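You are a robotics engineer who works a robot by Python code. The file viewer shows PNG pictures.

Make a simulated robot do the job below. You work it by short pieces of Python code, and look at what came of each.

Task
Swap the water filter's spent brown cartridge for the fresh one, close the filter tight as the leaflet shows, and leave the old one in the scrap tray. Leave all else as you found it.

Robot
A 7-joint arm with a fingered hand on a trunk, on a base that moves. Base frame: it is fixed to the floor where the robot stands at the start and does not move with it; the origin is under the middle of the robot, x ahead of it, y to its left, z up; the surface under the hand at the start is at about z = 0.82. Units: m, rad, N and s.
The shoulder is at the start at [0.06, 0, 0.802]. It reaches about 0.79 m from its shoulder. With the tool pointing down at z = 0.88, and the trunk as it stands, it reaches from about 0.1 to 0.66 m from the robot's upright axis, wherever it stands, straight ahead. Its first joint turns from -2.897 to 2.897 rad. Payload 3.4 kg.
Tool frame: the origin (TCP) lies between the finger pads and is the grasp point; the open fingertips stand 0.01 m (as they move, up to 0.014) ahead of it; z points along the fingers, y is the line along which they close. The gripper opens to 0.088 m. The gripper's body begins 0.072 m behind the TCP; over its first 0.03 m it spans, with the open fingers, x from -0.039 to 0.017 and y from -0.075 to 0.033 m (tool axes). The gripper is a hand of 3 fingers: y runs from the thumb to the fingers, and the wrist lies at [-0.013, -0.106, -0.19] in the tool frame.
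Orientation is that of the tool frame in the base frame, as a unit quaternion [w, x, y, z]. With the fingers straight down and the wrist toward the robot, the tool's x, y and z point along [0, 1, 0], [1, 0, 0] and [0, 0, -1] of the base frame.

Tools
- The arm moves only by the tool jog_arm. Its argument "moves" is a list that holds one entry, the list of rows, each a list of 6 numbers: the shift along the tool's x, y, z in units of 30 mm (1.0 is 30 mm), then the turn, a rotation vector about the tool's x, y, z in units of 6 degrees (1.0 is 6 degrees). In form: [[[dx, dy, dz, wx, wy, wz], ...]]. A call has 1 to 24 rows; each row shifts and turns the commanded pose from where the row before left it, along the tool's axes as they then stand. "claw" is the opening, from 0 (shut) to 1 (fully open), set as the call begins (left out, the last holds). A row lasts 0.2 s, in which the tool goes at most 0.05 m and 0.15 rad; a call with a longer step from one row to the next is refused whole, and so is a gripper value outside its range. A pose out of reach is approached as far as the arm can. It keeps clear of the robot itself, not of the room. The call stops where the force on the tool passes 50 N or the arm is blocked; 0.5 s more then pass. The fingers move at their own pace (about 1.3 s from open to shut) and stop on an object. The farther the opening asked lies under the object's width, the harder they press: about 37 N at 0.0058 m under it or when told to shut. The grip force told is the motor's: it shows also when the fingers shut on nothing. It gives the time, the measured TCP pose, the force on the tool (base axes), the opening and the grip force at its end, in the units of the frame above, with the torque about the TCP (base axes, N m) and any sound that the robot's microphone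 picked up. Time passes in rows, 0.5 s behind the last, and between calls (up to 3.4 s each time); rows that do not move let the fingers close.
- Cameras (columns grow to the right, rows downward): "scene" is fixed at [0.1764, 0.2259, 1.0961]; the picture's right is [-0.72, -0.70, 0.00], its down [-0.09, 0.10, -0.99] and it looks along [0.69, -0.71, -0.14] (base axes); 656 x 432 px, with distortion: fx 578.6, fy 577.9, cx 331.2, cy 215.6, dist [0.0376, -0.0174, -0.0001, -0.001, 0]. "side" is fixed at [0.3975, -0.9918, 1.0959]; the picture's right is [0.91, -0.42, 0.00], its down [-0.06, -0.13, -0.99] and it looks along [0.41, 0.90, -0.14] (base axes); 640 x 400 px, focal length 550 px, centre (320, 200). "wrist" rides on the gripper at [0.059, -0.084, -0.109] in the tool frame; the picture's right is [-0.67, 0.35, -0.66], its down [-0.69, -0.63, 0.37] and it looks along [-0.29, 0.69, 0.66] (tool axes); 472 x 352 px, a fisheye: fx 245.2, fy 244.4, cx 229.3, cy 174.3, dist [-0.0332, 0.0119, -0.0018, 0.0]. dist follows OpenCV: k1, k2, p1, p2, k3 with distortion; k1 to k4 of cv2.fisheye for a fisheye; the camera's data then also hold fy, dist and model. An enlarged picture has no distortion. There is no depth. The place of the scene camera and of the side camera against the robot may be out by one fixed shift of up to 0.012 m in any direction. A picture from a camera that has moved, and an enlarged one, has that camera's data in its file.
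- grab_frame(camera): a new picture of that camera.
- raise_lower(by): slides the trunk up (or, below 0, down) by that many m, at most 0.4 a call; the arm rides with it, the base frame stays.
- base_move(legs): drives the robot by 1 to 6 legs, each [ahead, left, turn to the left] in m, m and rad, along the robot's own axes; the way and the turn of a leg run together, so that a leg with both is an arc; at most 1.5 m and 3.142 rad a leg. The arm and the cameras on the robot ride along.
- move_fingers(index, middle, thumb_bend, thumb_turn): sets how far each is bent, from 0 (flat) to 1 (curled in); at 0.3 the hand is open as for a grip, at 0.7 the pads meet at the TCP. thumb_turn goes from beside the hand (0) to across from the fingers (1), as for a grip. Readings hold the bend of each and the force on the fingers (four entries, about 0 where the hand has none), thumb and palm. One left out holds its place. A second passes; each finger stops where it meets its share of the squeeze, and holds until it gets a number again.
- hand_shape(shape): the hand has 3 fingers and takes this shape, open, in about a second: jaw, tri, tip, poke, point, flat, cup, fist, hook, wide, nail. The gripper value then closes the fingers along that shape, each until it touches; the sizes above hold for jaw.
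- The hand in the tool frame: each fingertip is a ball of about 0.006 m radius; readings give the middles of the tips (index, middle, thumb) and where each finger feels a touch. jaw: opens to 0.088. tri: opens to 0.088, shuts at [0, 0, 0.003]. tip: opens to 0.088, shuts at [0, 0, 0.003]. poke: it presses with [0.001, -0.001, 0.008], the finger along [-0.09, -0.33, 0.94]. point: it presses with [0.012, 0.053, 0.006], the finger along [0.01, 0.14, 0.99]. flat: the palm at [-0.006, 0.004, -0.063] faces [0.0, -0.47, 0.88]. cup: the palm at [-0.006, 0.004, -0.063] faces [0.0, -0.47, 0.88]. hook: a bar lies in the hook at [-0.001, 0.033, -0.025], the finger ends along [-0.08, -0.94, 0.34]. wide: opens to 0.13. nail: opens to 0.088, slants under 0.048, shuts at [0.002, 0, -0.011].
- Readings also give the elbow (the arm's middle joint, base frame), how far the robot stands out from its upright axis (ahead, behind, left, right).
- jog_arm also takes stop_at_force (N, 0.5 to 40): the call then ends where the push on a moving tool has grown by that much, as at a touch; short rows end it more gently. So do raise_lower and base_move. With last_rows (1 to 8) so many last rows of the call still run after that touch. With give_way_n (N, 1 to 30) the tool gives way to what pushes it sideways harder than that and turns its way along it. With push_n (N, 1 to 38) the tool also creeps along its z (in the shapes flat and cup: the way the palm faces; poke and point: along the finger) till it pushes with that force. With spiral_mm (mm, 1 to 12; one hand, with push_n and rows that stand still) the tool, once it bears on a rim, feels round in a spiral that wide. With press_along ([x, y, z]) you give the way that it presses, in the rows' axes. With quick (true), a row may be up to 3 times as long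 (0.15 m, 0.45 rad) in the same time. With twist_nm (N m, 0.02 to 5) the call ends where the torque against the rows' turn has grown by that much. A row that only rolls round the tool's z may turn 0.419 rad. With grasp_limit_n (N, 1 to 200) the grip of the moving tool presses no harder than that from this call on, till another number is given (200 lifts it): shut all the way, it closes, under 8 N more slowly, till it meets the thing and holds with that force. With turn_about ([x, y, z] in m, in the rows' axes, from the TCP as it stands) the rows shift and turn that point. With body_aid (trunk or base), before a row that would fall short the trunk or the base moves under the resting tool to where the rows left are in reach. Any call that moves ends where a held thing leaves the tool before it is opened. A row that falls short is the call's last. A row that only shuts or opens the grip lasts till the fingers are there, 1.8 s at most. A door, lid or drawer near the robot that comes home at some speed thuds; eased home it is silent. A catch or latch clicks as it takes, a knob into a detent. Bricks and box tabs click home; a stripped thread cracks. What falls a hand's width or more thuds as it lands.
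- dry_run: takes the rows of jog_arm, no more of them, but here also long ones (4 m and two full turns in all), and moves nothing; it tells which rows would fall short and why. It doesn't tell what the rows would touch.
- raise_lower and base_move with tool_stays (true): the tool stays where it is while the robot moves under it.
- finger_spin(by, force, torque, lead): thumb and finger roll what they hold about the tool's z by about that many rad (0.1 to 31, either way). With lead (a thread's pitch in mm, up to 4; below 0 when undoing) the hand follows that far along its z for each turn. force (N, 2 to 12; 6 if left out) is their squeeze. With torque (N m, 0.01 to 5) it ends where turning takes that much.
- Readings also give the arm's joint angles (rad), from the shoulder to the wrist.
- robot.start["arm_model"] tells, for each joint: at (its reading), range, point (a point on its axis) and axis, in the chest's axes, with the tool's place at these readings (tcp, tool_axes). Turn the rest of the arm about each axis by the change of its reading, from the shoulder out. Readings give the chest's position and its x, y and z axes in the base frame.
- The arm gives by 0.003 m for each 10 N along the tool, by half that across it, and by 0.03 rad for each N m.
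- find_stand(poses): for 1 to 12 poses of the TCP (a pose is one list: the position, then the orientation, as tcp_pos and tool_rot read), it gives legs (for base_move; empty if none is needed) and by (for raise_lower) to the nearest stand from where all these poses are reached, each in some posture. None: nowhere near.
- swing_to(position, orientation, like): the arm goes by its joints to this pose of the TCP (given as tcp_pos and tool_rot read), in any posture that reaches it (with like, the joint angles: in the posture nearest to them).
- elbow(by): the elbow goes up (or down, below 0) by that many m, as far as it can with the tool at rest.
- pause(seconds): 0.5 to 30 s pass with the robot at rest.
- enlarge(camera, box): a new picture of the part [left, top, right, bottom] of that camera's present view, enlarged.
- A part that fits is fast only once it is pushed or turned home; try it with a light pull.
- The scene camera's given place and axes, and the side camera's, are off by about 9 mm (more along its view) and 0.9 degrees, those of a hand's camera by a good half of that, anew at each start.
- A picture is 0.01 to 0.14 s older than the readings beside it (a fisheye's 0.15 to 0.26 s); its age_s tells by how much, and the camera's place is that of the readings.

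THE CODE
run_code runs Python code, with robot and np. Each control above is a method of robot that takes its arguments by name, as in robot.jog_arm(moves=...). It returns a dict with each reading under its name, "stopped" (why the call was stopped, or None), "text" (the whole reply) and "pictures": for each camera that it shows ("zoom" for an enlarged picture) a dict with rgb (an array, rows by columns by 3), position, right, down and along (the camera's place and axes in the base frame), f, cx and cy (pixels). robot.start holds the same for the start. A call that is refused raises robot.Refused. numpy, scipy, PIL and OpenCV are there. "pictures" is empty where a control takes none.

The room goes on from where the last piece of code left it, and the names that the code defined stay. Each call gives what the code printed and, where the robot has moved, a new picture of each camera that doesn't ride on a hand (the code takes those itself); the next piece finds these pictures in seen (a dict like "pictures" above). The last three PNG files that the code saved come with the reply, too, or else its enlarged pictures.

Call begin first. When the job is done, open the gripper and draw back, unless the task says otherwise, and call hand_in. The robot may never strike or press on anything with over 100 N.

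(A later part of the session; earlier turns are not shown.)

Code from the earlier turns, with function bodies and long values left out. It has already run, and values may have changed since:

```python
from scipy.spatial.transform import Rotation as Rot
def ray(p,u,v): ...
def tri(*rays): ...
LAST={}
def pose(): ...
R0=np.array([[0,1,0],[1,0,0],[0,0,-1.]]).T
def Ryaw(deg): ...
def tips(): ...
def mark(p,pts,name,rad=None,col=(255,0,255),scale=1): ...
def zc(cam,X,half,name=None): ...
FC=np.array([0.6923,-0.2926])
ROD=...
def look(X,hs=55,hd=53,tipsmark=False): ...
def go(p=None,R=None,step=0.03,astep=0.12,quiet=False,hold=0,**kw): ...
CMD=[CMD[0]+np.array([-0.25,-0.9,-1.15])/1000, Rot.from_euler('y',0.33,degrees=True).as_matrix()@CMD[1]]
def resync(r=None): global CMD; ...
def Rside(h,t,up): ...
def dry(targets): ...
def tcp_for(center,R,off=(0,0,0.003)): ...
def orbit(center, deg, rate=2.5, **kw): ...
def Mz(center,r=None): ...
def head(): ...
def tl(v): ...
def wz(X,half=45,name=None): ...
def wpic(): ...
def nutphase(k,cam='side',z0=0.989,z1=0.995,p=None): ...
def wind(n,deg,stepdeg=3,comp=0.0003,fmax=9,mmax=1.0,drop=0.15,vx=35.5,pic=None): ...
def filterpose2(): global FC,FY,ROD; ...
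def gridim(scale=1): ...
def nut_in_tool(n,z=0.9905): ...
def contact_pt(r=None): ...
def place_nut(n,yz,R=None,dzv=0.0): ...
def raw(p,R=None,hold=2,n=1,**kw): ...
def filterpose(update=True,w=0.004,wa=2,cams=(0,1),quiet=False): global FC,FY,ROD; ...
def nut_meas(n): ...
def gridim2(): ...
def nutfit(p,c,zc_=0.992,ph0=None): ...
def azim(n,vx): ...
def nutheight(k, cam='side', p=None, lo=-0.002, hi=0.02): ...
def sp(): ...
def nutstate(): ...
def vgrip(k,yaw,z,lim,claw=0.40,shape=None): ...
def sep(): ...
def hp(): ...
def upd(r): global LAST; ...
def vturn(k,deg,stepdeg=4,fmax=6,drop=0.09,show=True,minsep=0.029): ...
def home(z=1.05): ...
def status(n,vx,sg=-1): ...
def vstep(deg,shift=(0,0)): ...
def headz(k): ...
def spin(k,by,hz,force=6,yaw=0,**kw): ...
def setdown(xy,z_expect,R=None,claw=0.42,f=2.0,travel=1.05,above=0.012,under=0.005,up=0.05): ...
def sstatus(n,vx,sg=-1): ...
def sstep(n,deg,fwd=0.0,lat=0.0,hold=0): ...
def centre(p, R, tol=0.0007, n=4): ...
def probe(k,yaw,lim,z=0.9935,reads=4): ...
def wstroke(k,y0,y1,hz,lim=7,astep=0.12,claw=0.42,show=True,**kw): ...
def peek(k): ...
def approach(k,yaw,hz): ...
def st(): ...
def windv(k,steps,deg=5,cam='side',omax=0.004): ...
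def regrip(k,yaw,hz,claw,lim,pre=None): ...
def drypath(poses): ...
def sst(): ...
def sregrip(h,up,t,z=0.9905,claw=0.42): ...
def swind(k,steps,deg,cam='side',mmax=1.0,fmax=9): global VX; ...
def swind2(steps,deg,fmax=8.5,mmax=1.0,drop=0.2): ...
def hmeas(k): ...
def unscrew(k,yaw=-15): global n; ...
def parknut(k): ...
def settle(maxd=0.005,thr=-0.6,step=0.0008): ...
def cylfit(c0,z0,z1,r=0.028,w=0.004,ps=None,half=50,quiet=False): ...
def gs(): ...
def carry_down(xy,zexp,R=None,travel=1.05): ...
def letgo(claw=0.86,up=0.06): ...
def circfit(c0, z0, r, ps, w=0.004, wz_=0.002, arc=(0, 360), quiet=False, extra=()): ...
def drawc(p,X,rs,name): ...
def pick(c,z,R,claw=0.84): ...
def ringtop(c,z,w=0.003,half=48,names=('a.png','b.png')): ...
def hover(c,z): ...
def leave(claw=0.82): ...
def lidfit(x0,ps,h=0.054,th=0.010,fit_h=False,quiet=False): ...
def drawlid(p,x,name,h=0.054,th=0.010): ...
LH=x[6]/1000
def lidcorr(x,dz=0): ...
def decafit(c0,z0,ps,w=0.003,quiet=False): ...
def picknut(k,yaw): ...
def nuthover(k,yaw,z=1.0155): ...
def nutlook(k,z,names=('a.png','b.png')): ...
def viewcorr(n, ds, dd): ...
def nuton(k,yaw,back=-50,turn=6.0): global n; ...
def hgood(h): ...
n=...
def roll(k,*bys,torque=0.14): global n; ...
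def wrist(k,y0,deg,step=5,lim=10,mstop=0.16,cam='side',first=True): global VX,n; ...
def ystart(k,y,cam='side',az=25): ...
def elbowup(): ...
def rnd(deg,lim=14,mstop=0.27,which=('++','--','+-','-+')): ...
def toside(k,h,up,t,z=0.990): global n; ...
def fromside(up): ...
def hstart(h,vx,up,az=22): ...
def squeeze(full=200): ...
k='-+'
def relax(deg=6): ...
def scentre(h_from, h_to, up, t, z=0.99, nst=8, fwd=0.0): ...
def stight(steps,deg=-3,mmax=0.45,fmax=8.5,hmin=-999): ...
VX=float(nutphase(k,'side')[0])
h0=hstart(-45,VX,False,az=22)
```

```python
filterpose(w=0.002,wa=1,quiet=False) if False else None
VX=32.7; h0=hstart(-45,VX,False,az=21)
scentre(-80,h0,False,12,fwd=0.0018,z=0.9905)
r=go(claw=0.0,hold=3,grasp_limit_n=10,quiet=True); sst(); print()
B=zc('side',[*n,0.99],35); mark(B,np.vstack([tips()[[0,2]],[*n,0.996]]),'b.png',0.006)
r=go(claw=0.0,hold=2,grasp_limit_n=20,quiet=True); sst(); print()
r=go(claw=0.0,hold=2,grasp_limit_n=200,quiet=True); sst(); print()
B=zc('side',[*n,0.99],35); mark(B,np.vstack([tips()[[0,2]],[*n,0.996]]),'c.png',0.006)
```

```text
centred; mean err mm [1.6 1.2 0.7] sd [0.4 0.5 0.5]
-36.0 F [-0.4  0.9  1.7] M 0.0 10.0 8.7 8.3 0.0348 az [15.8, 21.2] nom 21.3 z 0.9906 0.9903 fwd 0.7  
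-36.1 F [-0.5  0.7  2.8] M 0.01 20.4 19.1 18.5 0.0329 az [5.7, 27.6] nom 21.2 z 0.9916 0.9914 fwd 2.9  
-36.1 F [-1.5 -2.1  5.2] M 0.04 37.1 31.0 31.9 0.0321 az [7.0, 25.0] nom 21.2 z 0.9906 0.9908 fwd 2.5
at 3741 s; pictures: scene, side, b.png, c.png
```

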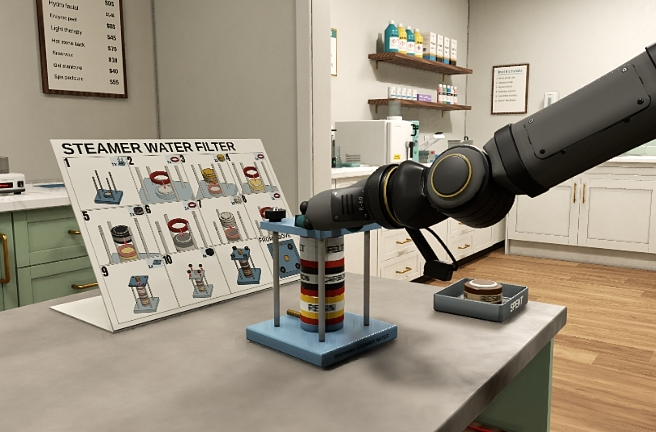

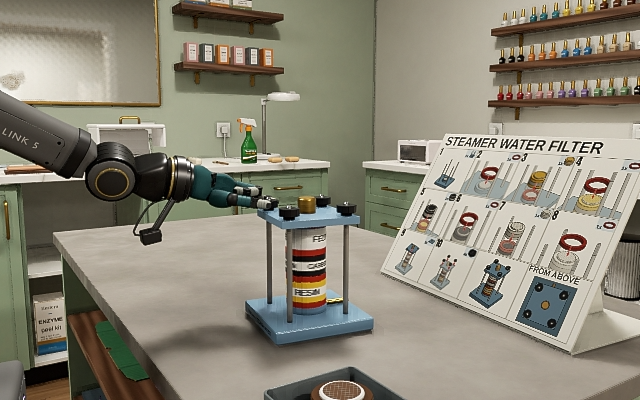

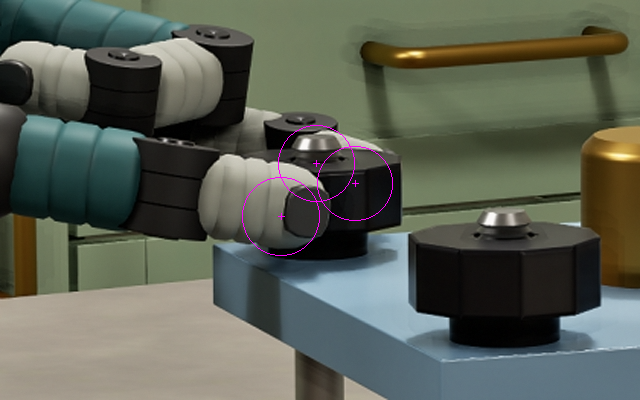

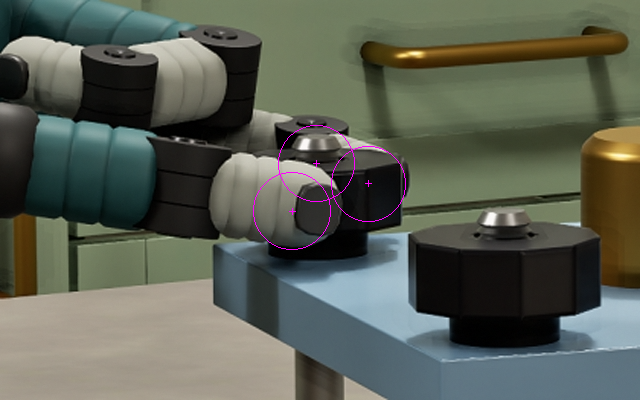

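```python
def fwdnow(): return float((pose()[0][:2]+0.003*pose()[1][:2,2]-n)@pose()[1][:2,2])
def recentre(nmax=5):
    for i in range(nmax):
        fw=fwdnow()
        if abs(fw)<0.0007 or np.linalg.norm(LAST['ft_force'][:2])>7.5: break
        r=sstep(n,0,fwd=-float(np.clip(0.7*fw,-0.001,0.001)),hold=0)
    sst(); print()
def stight(steps,deg=-3,mmax=0.48,fmax=9,hmin=-999):
    r=LAST; out=[]; peak=0; hi=0; why='done'
    for i in range(steps):
        if r['stopped']: why='stopped'; break
        if head()+deg<hmin: why='range'; break
        F=tl(LAST['ft_force']); fw=fwdnow()
        if abs(fw)>0.004: why='off centre'; break
        r=sstep(n,deg if peak<mmax-0.2 else deg*0.6,fwd=float(np.clip(-0.3*fw,-0.0005,0.0005)) if abs(fw)>0.0008 and abs(F[2])<7 else 0,lat=0.0002*F[1] if abs(F[1])>2.5 else 0,hold=0)
        m=Mz(n); peak=max(peak,m); out.append('%.0f:%.2f(%.1f,%.0f)'%(head(),m,fw*1000,tl(r['ft_force'])[2]))
        hi=hi+1 if m>mmax else 0
        if np.linalg.norm(r['ft_force'][:2])>fmax: why='force'; break
        if m<peak-0.15: why='drop'; break
        if hi>=2 or m>mmax+0.06: why='torque'; break
    print('head:M(fwd,Fz)',' '.join(out),why); return why
recentre(); why=stight(22,hmin=-88)
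relax(9); orbit(n,-80-head(),rate=5); print(nutheight(k),nutphase(k,'side'))
```

```text
-36.1 F [-0.9  1.   7.4] M 0.01 37.7 32.4 31.9 0.0321 az [7.4, 24.4] nom 21.2 z 0.9906 0.9908 fwd 2.3  
head:M(fwd,Fz) -39:0.08(2.9,7) -42:0.16(3.0,7) -45:0.03(2.7,4) -48:0.10(1.6,5) -51:0.26(1.3,6) -54:0.29(1.0,6) -55:0.35(0.6,6) -57:0.39(1.5,5) -59:0.43(1.6,9) force
[(0.999, 1.0123), (0.9859, 1.016)] (np.float64(33.0), np.float64(2.91))
at 3755 s; pictures: scene, side, 4234_zoom.png, 4235_zoom.png
```

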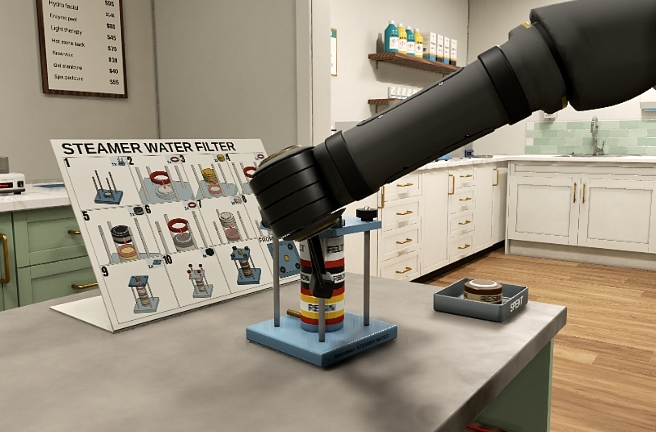

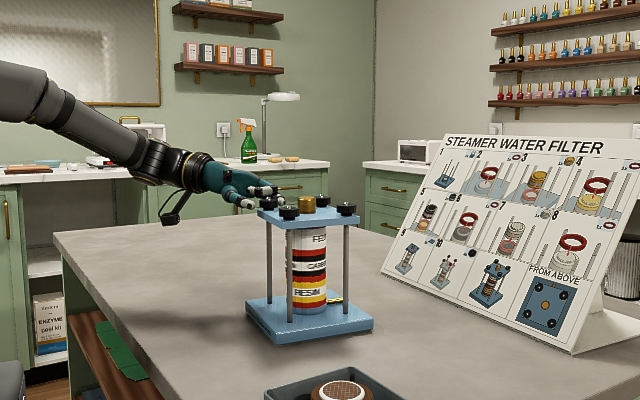

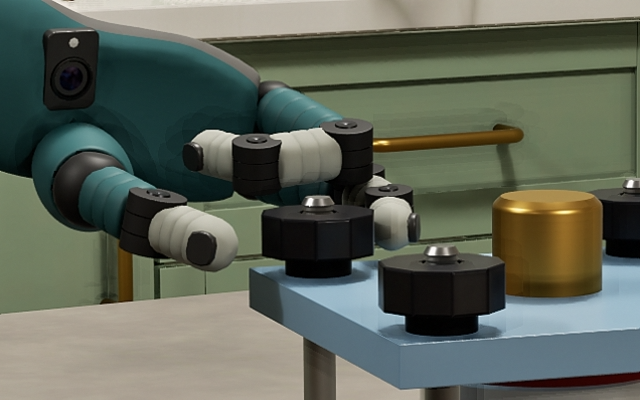

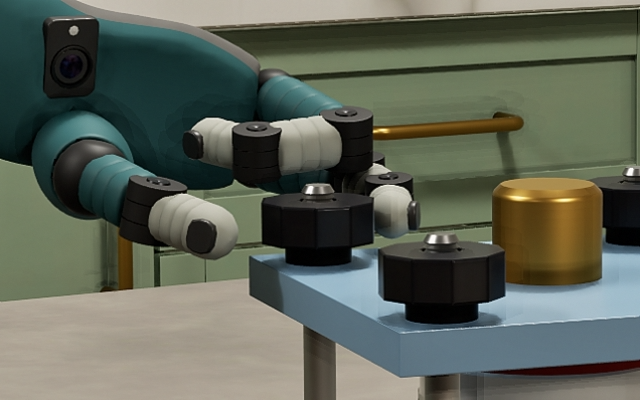

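```python
VX=33.0; h0=hstart(-80,VX,False,az=14); print(h0)
scentre(-50,h0,False,12,fwd=0.0008,z=0.9905,nst=6); r=squeeze(); recentre(2)
for i in range(9):
    F=tl(LAST['ft_force']); fw=fwdnow()
    r=sstep(n,2,fwd=float(np.clip(-0.3*fw,-0.0005,0.0005)) if abs(fw)>0.0008 and abs(F[2])<7 else 0,lat=0.0002*F[1] if abs(F[1])>2.5 else 0); sst(); ph=float(nutphase(k,'side')[0]); print('ph',ph)
    if r['stopped'] or -Mz(n)>0.38 or np.linalg.norm(r['ft_force'][:2])>8.5 or 3<(ph-VX)%36<18: break
```

```text
-79.0
centred; mean err mm [-0.1 -0.3  0.1] sd [0.7 0.2 0.3]
-78.7 F [  5.9  -9.9 -11.6] M -0.14 4.2 0.0 41.4 0.0136 az [3.5, 32.3] nom 14.3 z 0.9877 0.9928 fwd -10.2  
-78.7 F [  5.9  -9.9 -11.6] M -0.14 4.2 0.0 41.4 0.0136 az [3.5, 32.3] nom 14.3 z 0.9877 0.9928 fwd -10.2  
   !! ['stopped in row 1: the held thing left the tool; the commanded pose is now the measured one']
stopped in row 1: the held thing left the tool; the commanded pose is now the measured one
-78.4 F [ 9.2 -5.9 -7.4] M -0.1 5.3 0.0 36.3 0.0125 az [27.9, 32.0] nom 14.6 z 0.9865 0.991 fwd -16.9 stopped in row 1: the held thing left the tool; the commanded pose is now the measured one ph 1.0
at 3769 s; pictures: scene, side, 4250_zoom.png
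```

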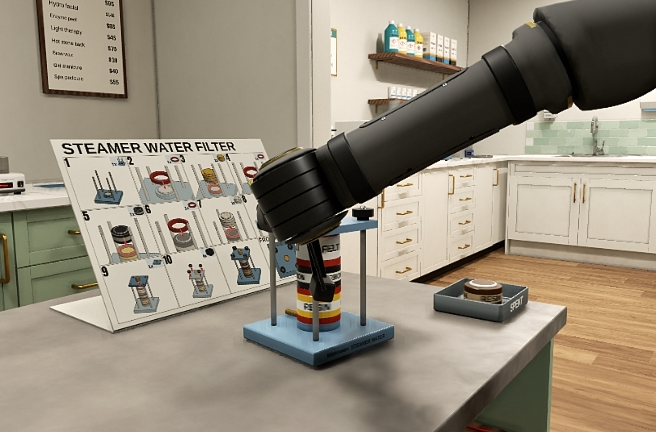

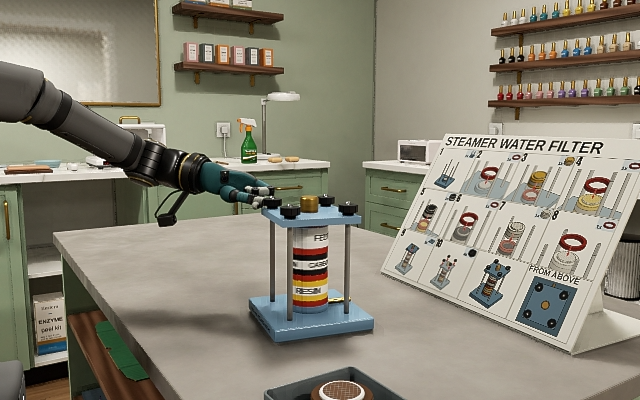

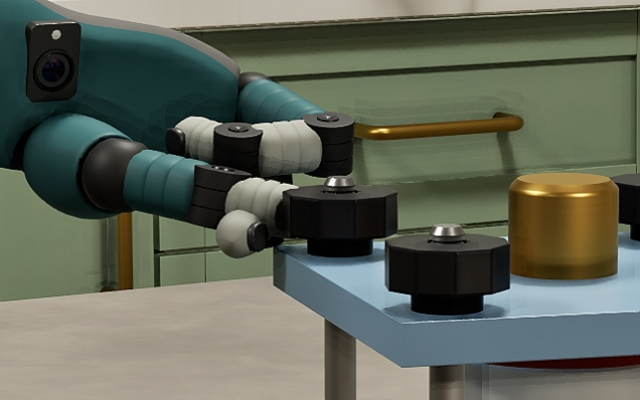

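```python
resync(); d=CMD[1][:,2].copy(); d[2]=0
go(CMD[0]-0.018*d+[0,0,0.004],step=0.004,quiet=True); print(LAST['ft_force'])
go(CMD[0]+[0,0,0.03],step=0.008,quiet=True); go(claw=0.42,hold=3,quiet=True); print(LAST['ft_force'])
Rm=Rside(-70,50,False); go(tcp_for([0.62,-0.24,1.06],Rm),Rm,astep=0.1,quiet=True); print(LAST['joint angles'])
print(drypath([(np.array([0.62,-0.27,1.06]),Ryaw(-15)),(np.array([0.64,-0.29,1.05]),R0)]))
filterpose(w=0.008,wa=7); filterpose(w=0.002,wa=1); nutstate()
A,B=look([*FC,0.95],90,86)
```

```text
[-9.0, -7.2, 1.1]
[-0.2, -0.8, -0.1]
[-1.522, -0.386, -0.934, 1.705, 2.053, -1.159, -3.007]
every row is in reach
fingertips at the last pose, as now bent (base frame): [[0.664, -0.291, 1.046], [0.637, -0.298, 1.089], [0.615, -0.291, 1.047]]
filter [ 0.7072 -0.2886] 5.76 score 56.52 shift mm [8.01 2.09]
filter [ 0.7072 -0.2887] 5.9 score 56.48 shift mm [ 0.03 -0.07]
-- phase rel 11.6 27.6 [(0.9884, 0.9981), (0.9916, 0.9928)]
-+ phase rel 34.1 1.6 [(0.9891, 0.9988), (0.975, 0.9851)]
+- phase rel 27.6  [(0.9786, 0.9931)]
++ phase rel 18.1 22.1 [(1.0262, 1.0274), (0.9805, 0.9949)]
at 3776 s; pictures: scene, side, a.png, b.png
```

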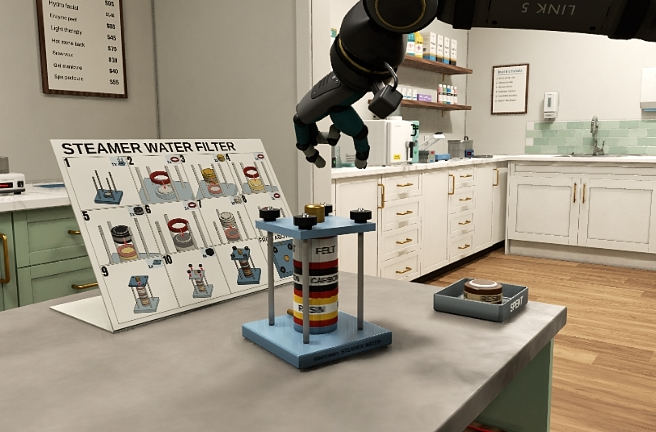

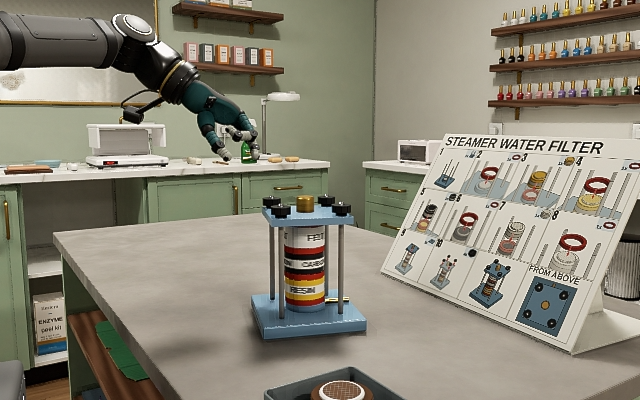

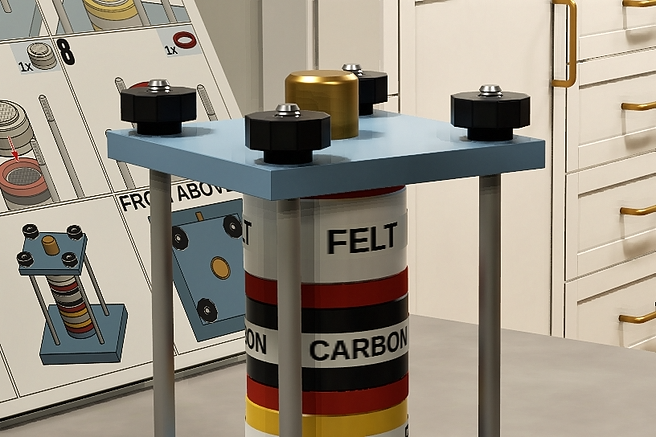

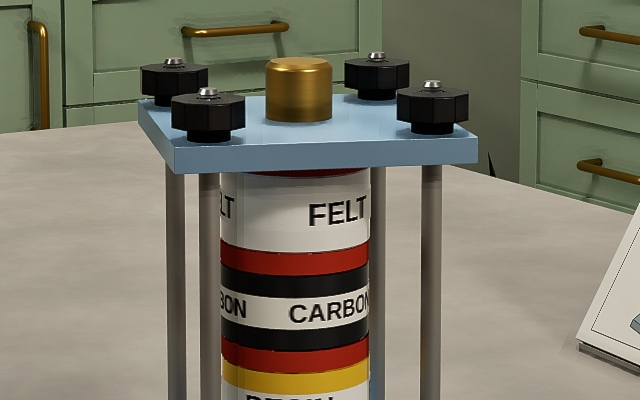

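```python
pts={'++':((158,81),(377,54)),'-+':((286,105),(175,59)),'--':((490,86),(208,89)),'+-':((351,66),(433,82))}
Q={k_:tri(ray(A,*a),ray(B,*b))[0] for k_,(a,b) in pts.items()}; print(Q)
FC=np.mean([q[:2] for q in Q.values()],0); e=(Q['++']+Q['+-']-Q['-+']-Q['--'])[:2]; FY=float(np.degrees(np.arctan2(e[1],e[0]))); print(FC,FY)
filterpose(w=0.002,wa=2); nutstate()
print('from start mm',((FC-[0.6923,-0.2926])*1000).round(1),'deg',round(FY+6.9,1))
ps=[zc('scene',[*FC,0.98],70),zc('side',[*FC,0.98],66)]; x=lidfit([*FC,0.9818,FY,0,0],ps,h=LH)
print(LAST['text'])
```

```text
{'++': array([ 0.7502, -0.2472,  1.    ]), '-+': array([ 0.6684, -0.2316,  1.    ]), '--': array([ 0.652 , -0.3141,  1.0001]), '+-': array([ 0.7346, -0.3296,  1.    ])}
[ 0.7013 -0.2806] -10.760723519231467
filter [ 0.7013 -0.2808] -10.86 score 86.98 shift mm [-0.04 -0.14]
-- phase rel 7.4 7.4 [(0.9859, 0.9958), (0.986, 0.9959)]
-+ phase rel 15.9 15.4 [(0.9859, 0.9959), (0.9887, 0.996)]
+- phase rel 1.9  [(0.9858, 0.9957), (0.9858, 0.996)]
++ phase rel 2.9 3.4 [(0.9858, 0.9959), (0.9861, 0.996)]
from start mm [ 9.  11.8] deg -4.0
lid rel FC mm [0.08 0.14] ztop 0.9818 yaw-FY -0.98 tilt [ 0.15 -0.1 ] [] score 81.36
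time_s: 3776.0
tcp_pos: [0.6191, -0.2398, 1.0618]
tool_rot: [0.282, 0.54, 0.768, -0.196]
ft_force: [0.8, -0.8, -0.5]
moment: [-0.01, 0.02, 0.04]
finger_gap: 0.036
finger_force: 0.1
shape: tip
bend: [0.53, 0.93, 0.54, 1.0]
finger forces: [0.0, 0.0, 0.0, 0.0, 0.1, 0.0]
fingertips: [[-0.0008, 0.0243, 0.0028], [-0.0073, -0.0029, -0.0401], [0.0006, -0.0254, 0.0022]]
joint angles: [-1.522, -0.386, -0.934, 1.705, 2.053, -1.159, -3.007]
elbow: [0.2211, -0.3318, 1.1523]
joints allow a turn about the tool's z of: [2.443, 0.0]
trunk travel left (down, up): [-0.376, 0.214]
robot x, y, heading: [0.1436, -0.2521, -0.005]
stands out: [0.516, 0.279, 0.262, 0.262]
chest position: [0.1382, -0.2524, 0.9033]
chest axes: [[1.0, -0.0041, 0.0005], [0.0041, 1.0, -0.0005], [-0.0005, 0.0005, 1.0]]
stops so far: 1, the hardest at 50 N
at 3776 s; pictures: 4287_zoom.png, 4288_zoom.png, 4289_zoom.png
```

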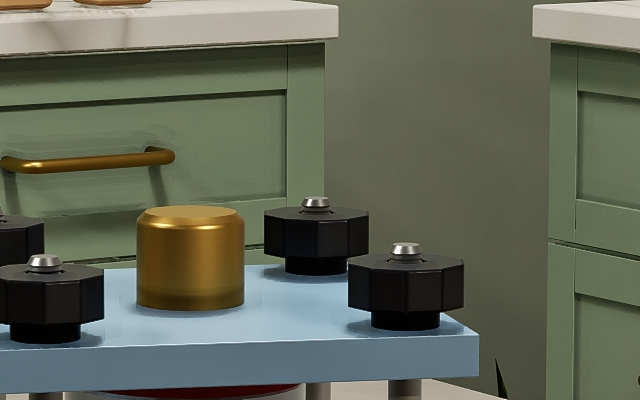

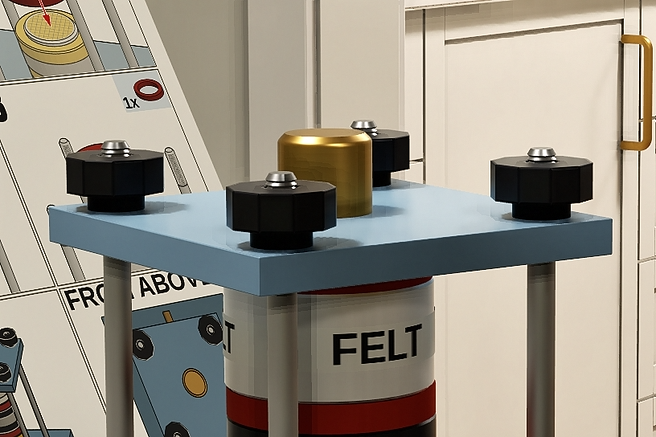

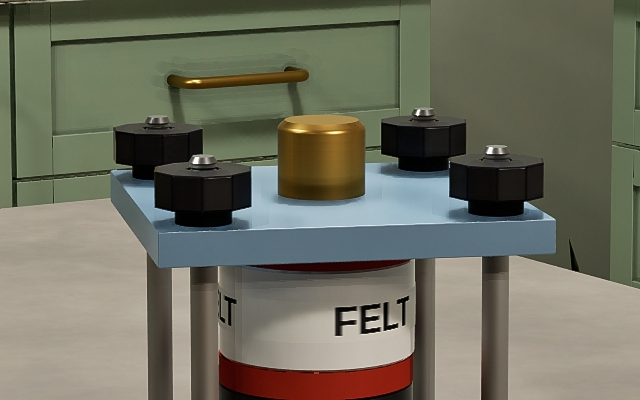

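```python
resync(); go([0.55,-0.24,1.13],quiet=True,step=0.02); print(LAST['joint angles'],LAST['tcp_pos'])
def quat(R):
    q=Rot.from_matrix(R).as_quat(); return [float(q[3]),float(q[0]),float(q[1]),float(q[2])]
try:
    resync(robot.swing_to(position=[0.55,-0.26,1.12],orientation=quat(R0),like=[0,-0.2,0,1.7,0,1.3,0]))
except robot.Refused as e: print(e)
print(LAST['joint angles'],LAST['tcp_pos'],LAST['elbow'],LAST['stopped'])
```

```text
[-1.752, -0.649, -0.707, 1.625, 1.819, -1.639, -3.009] [0.5497, -0.2409, 1.1296]
[-0.017, -0.243, -0.073, 1.435, 0.023, 1.304, -0.061] [0.5483, -0.2609, 1.1201] [0.1677, -0.2568, 1.1635] None
at 3781 s; pictures: scene, side
```

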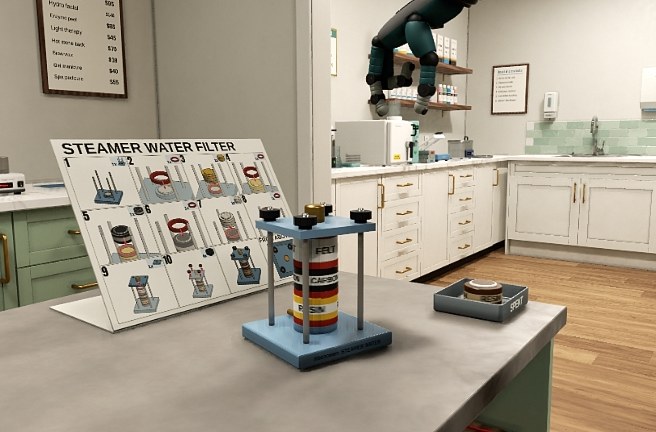

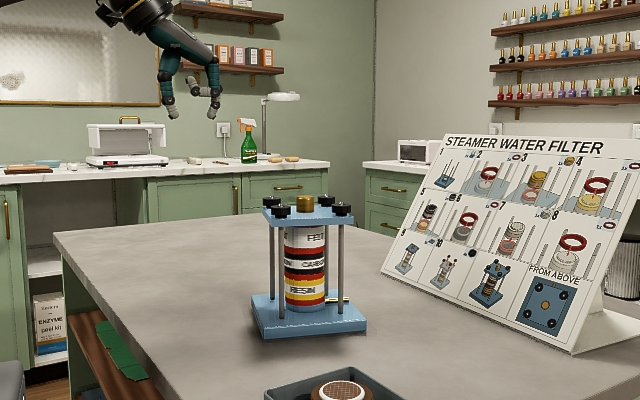

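```python
def squeeze(full=200):
    for lim,hold in ((6,4),(11,2),(19,2),(27,2),(full,2)):
        if lim>full: break
        r=go(claw=0.0,hold=hold,grasp_limit_n=lim,quiet=True); ff=r['finger forces']; F=tl(r['mean force']); fw=fwdnow()
        bad=r['stopped'] or min(ff[0],ff[4])<0.5*min(lim,37) or (lim<=11 and sep()<0.0322) or abs(F[2])>(3 if lim<20 else 6) or abs(fw)>0.0035
        if bad:
            print('squeeze aborted at',lim,end=' '); sst(); print(); go(claw=0.42,hold=2,quiet=True); resync(); return False
        if lim in (11,19) and abs(fw)>0.001 and F[2]*fw>0: sstep(n,0,fwd=-0.6*fw)
    sst(); print(); return True
def phase(k):
    a=nutphase(k,'side'); b=nutphase(k,'scene'); return a,b
go([0.62,-0.27,1.06],R0,quiet=True)
k='++'; VX=float((FY+3.2)%36); h0=hstart(-76,VX,False,az=22); print(VX,h0)
if toside(k,-100,False,12):
    scentre(-100,h0,False,12,z=0.9905,nst=6,fwd=0.0003); print(LAST['ft_force'])
    A,B=look([*n,0.99],55,53,True)
    if squeeze(): why=stight(14,hmin=-106); relax(6); print(nutheight(k),nutphase(k,'side'))
```

```text
28.34194750289343 -75.65805249710657
at ++ -100.3 [-0.522, 0.805, -0.225, 0.942, -1.265, 1.405, 0.26] [0.3838, -0.1548, 1.0598]
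centred; mean err mm [-1.3 -1.6 -0.7] sd [0.2 0.5 0.7]
[-0.4, -0.3, 1.1]
-75.3 F [-0.2 -1.6 -5.9] M 0.04 37.0 31.0 34.4 0.0323 az [30.2, 11.2] nom 22.4 z 0.9917 0.9915 fwd -2.7  
head:M(fwd,Fz) -78:0.11(-1.8,-6) -81:0.08(-1.8,-7) -84:0.13(-1.9,-6) -87:0.11(-2.0,-8) -90:0.13(-1.8,-6) -93:0.15(-1.3,-8) -96:0.14(-1.2,-8) -99:0.12(-1.1,-9) force
[(1.0168, 1.0292), (0.9972, 1.0162)] (np.float64(11.5), np.float64(2.91))
at 3817 s; pictures: scene, side, a.png, b.png
```

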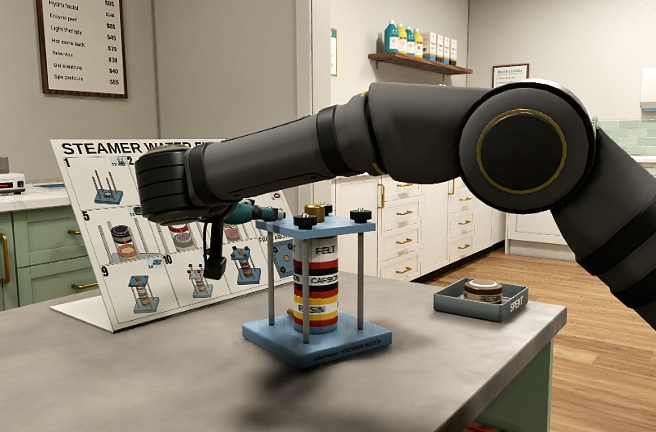

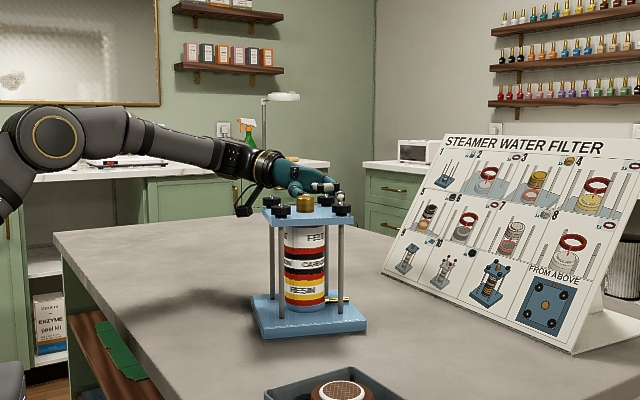

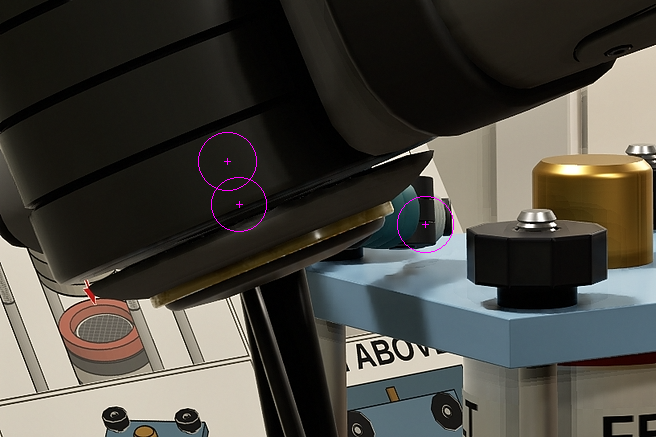

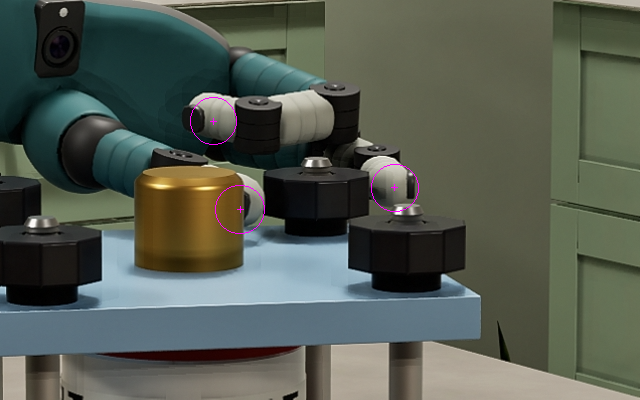

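```python
def strokes(k,up,t,hs,he,full,mmax,nmax,cam='side',z=0.9905,fwd=0.0006,az=22,hview=None):
    global VX
    tot=0
    for j in range(nmax):
        h0=hstart(hs-18,VX,up,az=az)
        if full<25: h0=hs
        scentre(head(),h0,up,t,z=z,nst=max(2,int(abs(head()-h0)/6)+1),fwd=fwd)
        if not squeeze(full): return None
        why=stight(20,mmax=mmax,hmin=he); h1=head(); relax(6)
        ph=PH(); d=(VX-ph+4)%36-4; VX=ph; tot+=d; print('   stroke',j,'hand',round(h0-h1),'nut',round(d,1),'total',round(tot,1),why)
        if why not in ('range','done'): break
    return tot
PH=lambda: float(nutphase(k,'side')[0])+0.5
VX=12.0
strokes('++',False,12,-74,-105,19,0.27,4)
```

```text
centred; mean err mm [ 1.1 -5.7  0.4] sd [0.3 0.2 0.6]
-74.2 F [0.4 1.3 0.5] M 0.02 18.5 18.5 17.0 0.033 az [3.1, 35.8] nom 3.8 z 0.9894 0.9892 fwd -0.5  
head:M(fwd,Fz) -77:0.02(-0.2,0) -80:0.09(0.3,-0) -82:0.10(0.3,1) -83:0.13(0.1,-0) -85:0.17(1.1,-1) -87:0.18(1.1,0) -89:0.14(1.1,0) -90:0.17(0.8,0) -92:0.14(1.3,2) -94:0.14(1.1,3) -96:0.14(0.8,4) -97:0.14(0.8,2) -99:0.15(0.8,3) -101:0.25(-1.1,3) -103:0.15(-1.0,1) range
   stroke 0 hand 29 nut 12.5 total 12.5 range
centred; mean err mm [-0.4  0.5  0.5] sd [0.6 0.4 0.5]
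squeeze aborted at 19 -73.4 F [  2.4  -2.3 -12.1] M 0.04 13.5 0.0 37.7 0.0045 az [0.1, 32.5] nom 17.1 z 0.9886 0.9927 fwd -12.7
at 3851 s; pictures: scene, side, 4368_zoom.png
```

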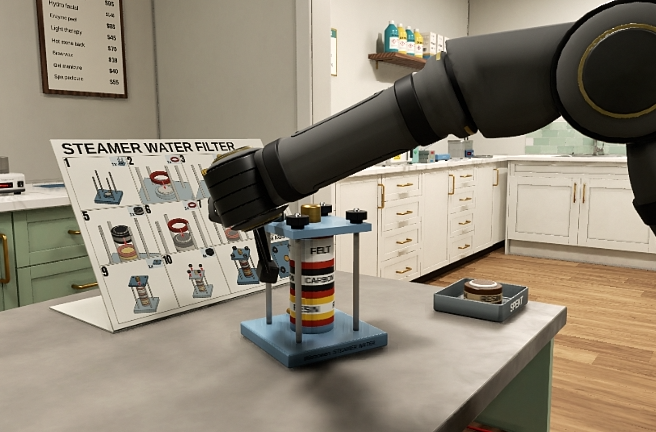

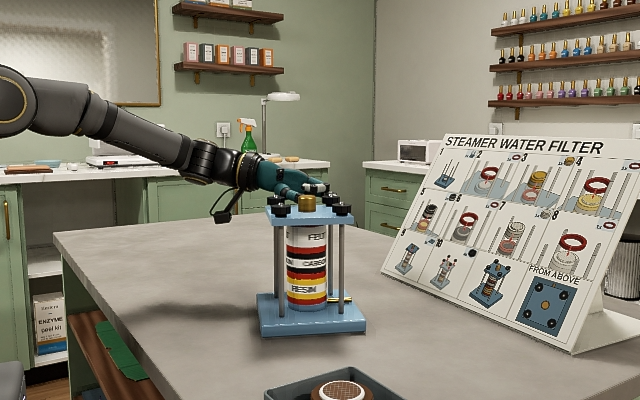

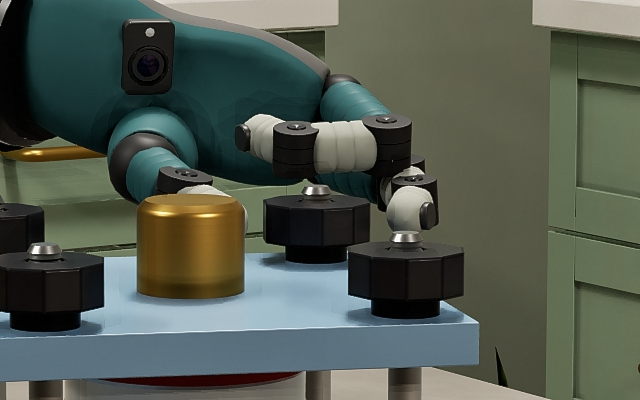

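```python
print(LAST['ft_force'],LAST['fingertips']); resync()
r=go(CMD[0]+[0,0,0.04],step=0.005,stop_at_force=3)
if not r['stopped']:
    fromside(False)
    filterpose(w=0.009,wa=7); filterpose(w=0.002,wa=1); nutstate(); print('from start mm',((FC-[0.6923,-0.2926])*1000).round(1),'deg',round(FY+6.9,1))
A,B=look([*FC,0.95],90,86)
```

```text
[-0.6, 0.1, 0.3] [[0.0005, 0.0249, 0.0025], [-0.0082, -0.0034, -0.0402], [-0.0006, -0.0261, 0.0023]]
t 3852.7 p [ 0.7486 -0.2439  1.0311] rot [-77.  -11.1  13.3] F [-0.2, -0.5, -0.1] M [0.0, -0.02, -0.01] gap 0.0382 gf 0.2 stop None
    err [-0.03 -2.77  0.58  0.03 -0.01 -0.18]
   !! ['out of reach, approached as far as the arm can: row 1']
filter [ 0.7058 -0.2785] -15.09 score 76.82 shift mm [4.5  2.28]
filter [ 0.7057 -0.2785] -15.08 score 76.51 shift mm [-0.03 -0.04]
-- phase rel 9.1 9.1 [(0.9859, 0.9959), (0.9859, 0.9958)]
-+ phase rel 14.1 15.1 [(0.9859, 0.996), (0.9873, 0.996)]
+- phase rel 2.6  [(0.9858, 0.9958), (0.9858, 0.9959)]
++ phase rel 18.1 18.6 [(0.9857, 0.9957), (0.9865, 0.9961)]
from start mm [13.4 14.1] deg -8.2
at 3861 s; pictures: scene, side, a.png, b.png
```

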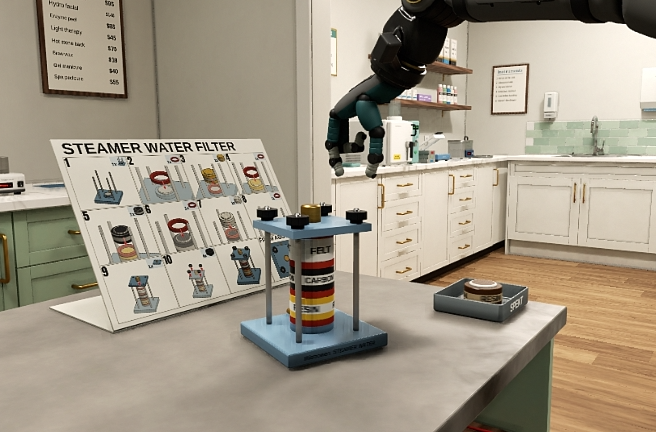

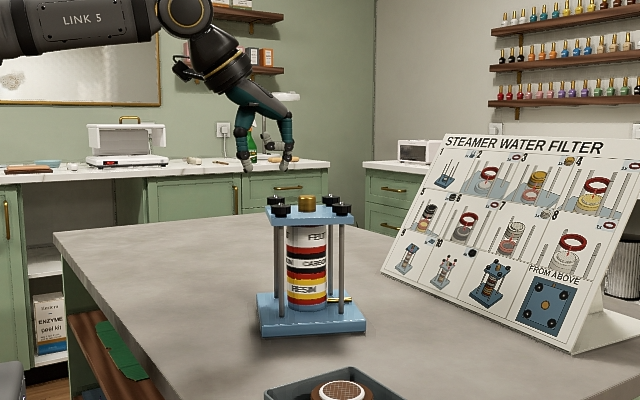

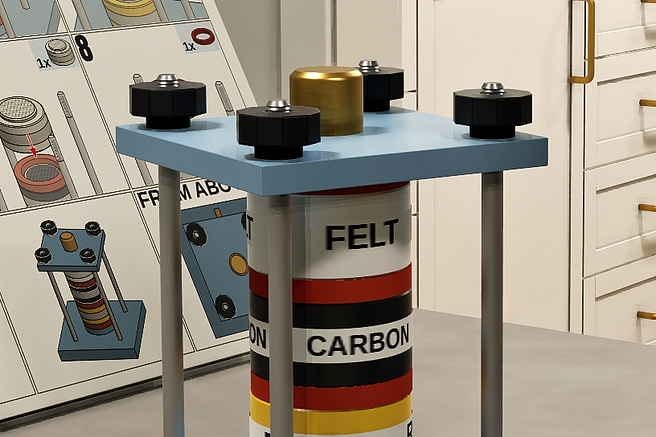

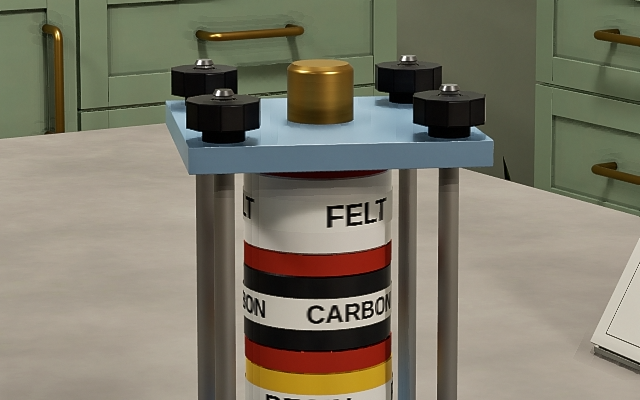

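```python
def wrist(k,y0,deg,step=4,lim=14,mstop=0.27,cam='side'):
    global n,VX
    n=ROD[k]
    if not approach(k,y0,0.991): return None
    ph=float(nutphase(k,cam)[0]); VX=ph
    r=go(claw=0.0,hold=4,grasp_limit_n=7,quiet=True); s0=sep()
    if s0>0.0325 and min(r['finger forces'][0],r['finger forces'][4])>3.5: r=go(claw=0.0,hold=2,grasp_limit_n=lim,quiet=True)
    else: print('pads sit deep',s0,r['finger forces']); return None
    sg=np.sign(deg); out=[]; tot=0; hi=0
    for i in range(int(abs(deg)/step)):
        r=raw(CMD[0],Rot.from_euler('z',sg*step,degrees=True).as_matrix()@CMD[1],hold=0); m=-sg*Mz(n)
        p2=float(nutphase(k,cam)[0]); d=(p2-ph+18-sg*3)%36-18+sg*3; ph=p2; tot+=d
        out.append('%d:%.0f/%.2f'%(sg*step*(i+1),tot,m)); hi=hi+1 if m>mstop else 0
        if r['stopped'] or hi>=2 or np.linalg.norm(r['ft_force'][:2])>6.5 or np.linalg.norm(pose()[0][:2]-n)>0.004 or sep()<0.030: out.append('stop F%s'%r['ft_force']); break
    print(k,'sep',sep(),'hand:nut/M ',' '.join(out)); return tot
def vround(which,deg=60,lim=15):
    for k in which:
        y={'++':-22,'+-':-15,'-+':20,'--':15}[k]; cam='scene' if k=='-+' else 'side'
        elbowup(); p0=nutphase(k,cam)[0]; y0=ystart(k,y,cam,az=24)
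        wrist(k,y0,-deg,lim=lim,cam=cam); go(claw=0.42,hold=1,quiet=True); resync(); go([*CMD[0][:2],1.012],quiet=True,step=0.01)
        go([CMD[0][0]-0.03,CMD[0][1],1.03],quiet=True,step=0.015); print('   phase',p0,'->',nutphase(k,cam)[0],nutheight(k))
    elbowup(); filterpose(w=0.002,wa=1)
vround(('-+','--'))
```

```text
!! ['out of reach, approached as far as the arm can: row 1']
-+ err [1.  1.3 0.3] elbow [0.2757, -0.2523, 1.1522]
-+ sep 0.0317 hand:nut/M  -4:-1/0.01 -8:-2/0.05 -12:-2/0.13 -16:-0/0.18 -20:-13/0.20 -24:-18/0.20 -28:-18/0.18 -32:-18/0.16 -36:-18/0.12 -40:-18/0.20 -44:-16/0.16 stop F[3.0, 6.2, -0.1]
   phase 35.5 -> 17.5 [(0.9858, 0.9959), (0.9873, 0.9959)]
   !! ['out of reach, approached as far as the arm can: row 1']
-- err [1.  1.2 0.1] elbow [0.2661, -0.2584, 1.158]
-- sep 0.0283 hand:nut/M  -4:-0/0.06 -8:0/0.06 -12:-6/0.08 -16:-9/0.11 -20:-12/0.13 -24:-16/0.14 -28:-20/0.11 -32:-22/0.19 -36:-26/0.13 -40:-28/0.14 -44:-31/0.20 -48:-31/0.23 -52:-31/0.27 -56:-31/0.16 stop F[8.1, 5.4, -0.6]
   phase 29.5 -> 0.0 [(0.9858, 0.9957), (0.9859, 0.9958)]
   !! ['out of reach, approached as far as the arm can: row 1']
filter [ 0.7057 -0.2786] -15.08 score 76.74 shift mm [-0.01 -0.03]
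at 3923 s; pictures: scene, side, 4520_zoom.png, 4524_zoom.png, 4525_zoom.png
```

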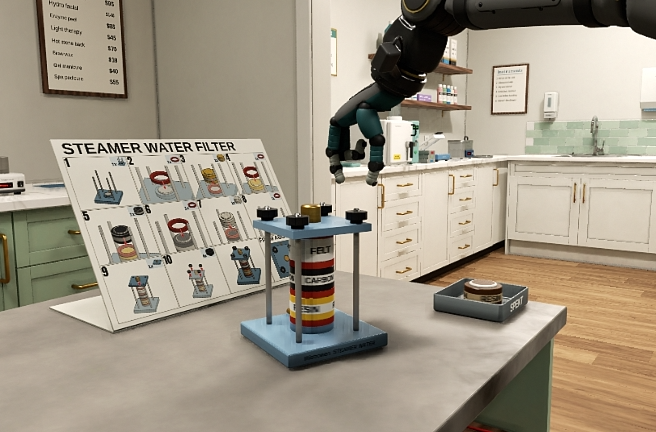

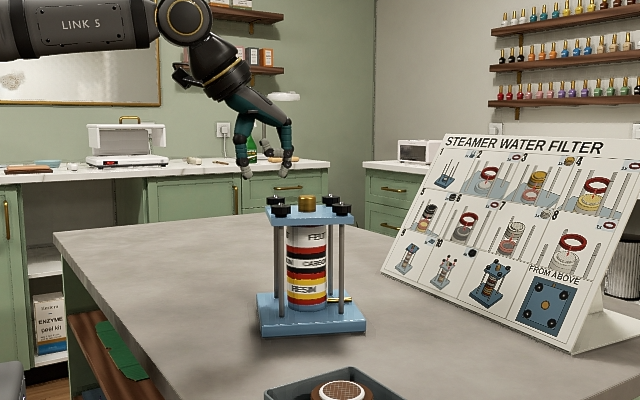

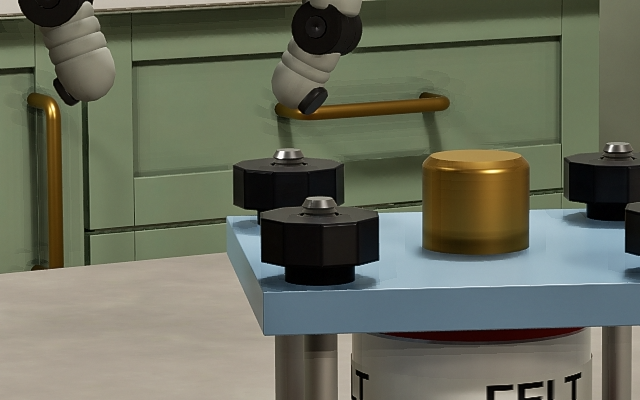

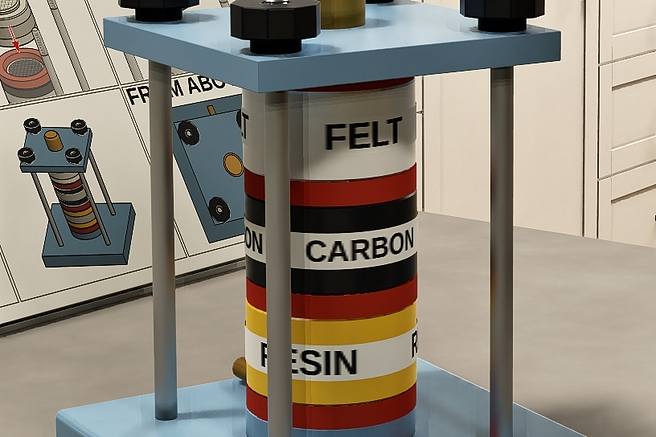

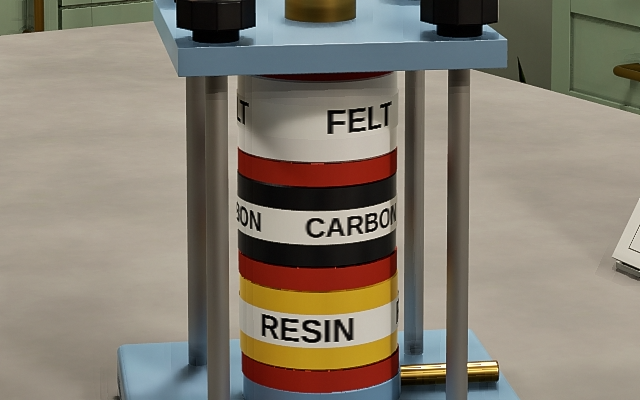

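```python
import inspect
vround(('++','+-'))
```

```text
!! ['out of reach, approached as far as the arm can: row 1']
++ err [-0.2  0.3  0.5] elbow [0.3489, -0.2276, 1.1158]
++ sep 0.0333 hand:nut/M  -4:0/-0.03 -8:0/0.04 -12:-0/0.14 -16:-1/0.17 -20:-2/0.20 -24:-6/0.26 -28:-9/0.26 stop F[5.9, 4.4, -0.6]
   phase 3.0 -> 30.5 [(0.9858, 0.9958), (0.9865, 0.996)]
   !! ['out of reach, approached as far as the arm can: row 1']
+- err [-0.5 -0.2 -0.7] elbow [0.3341, -0.2331, 1.1274]
+- sep 0.031 hand:nut/M  -4:-0/0.07 -8:-1/0.07 -12:-2/0.09 -16:-1/0.11 -20:-2/0.10 -24:-2/0.18 -28:-2/0.21 -32:-2/0.18 stop F[8.2, -2.5, 0.8]
   phase 23.5 -> 22.0 [(0.9859, 0.9958), (0.9857, 0.9959)]
   !! ['out of reach, approached as far as the arm can: row 1']
filter [ 0.7057 -0.2785] -15.08 score 76.71 shift mm [-0.01  0.  ]
at 3981 s; pictures: scene, side, 4619_zoom.png, 4623_zoom.png, 4624_zoom.png
```

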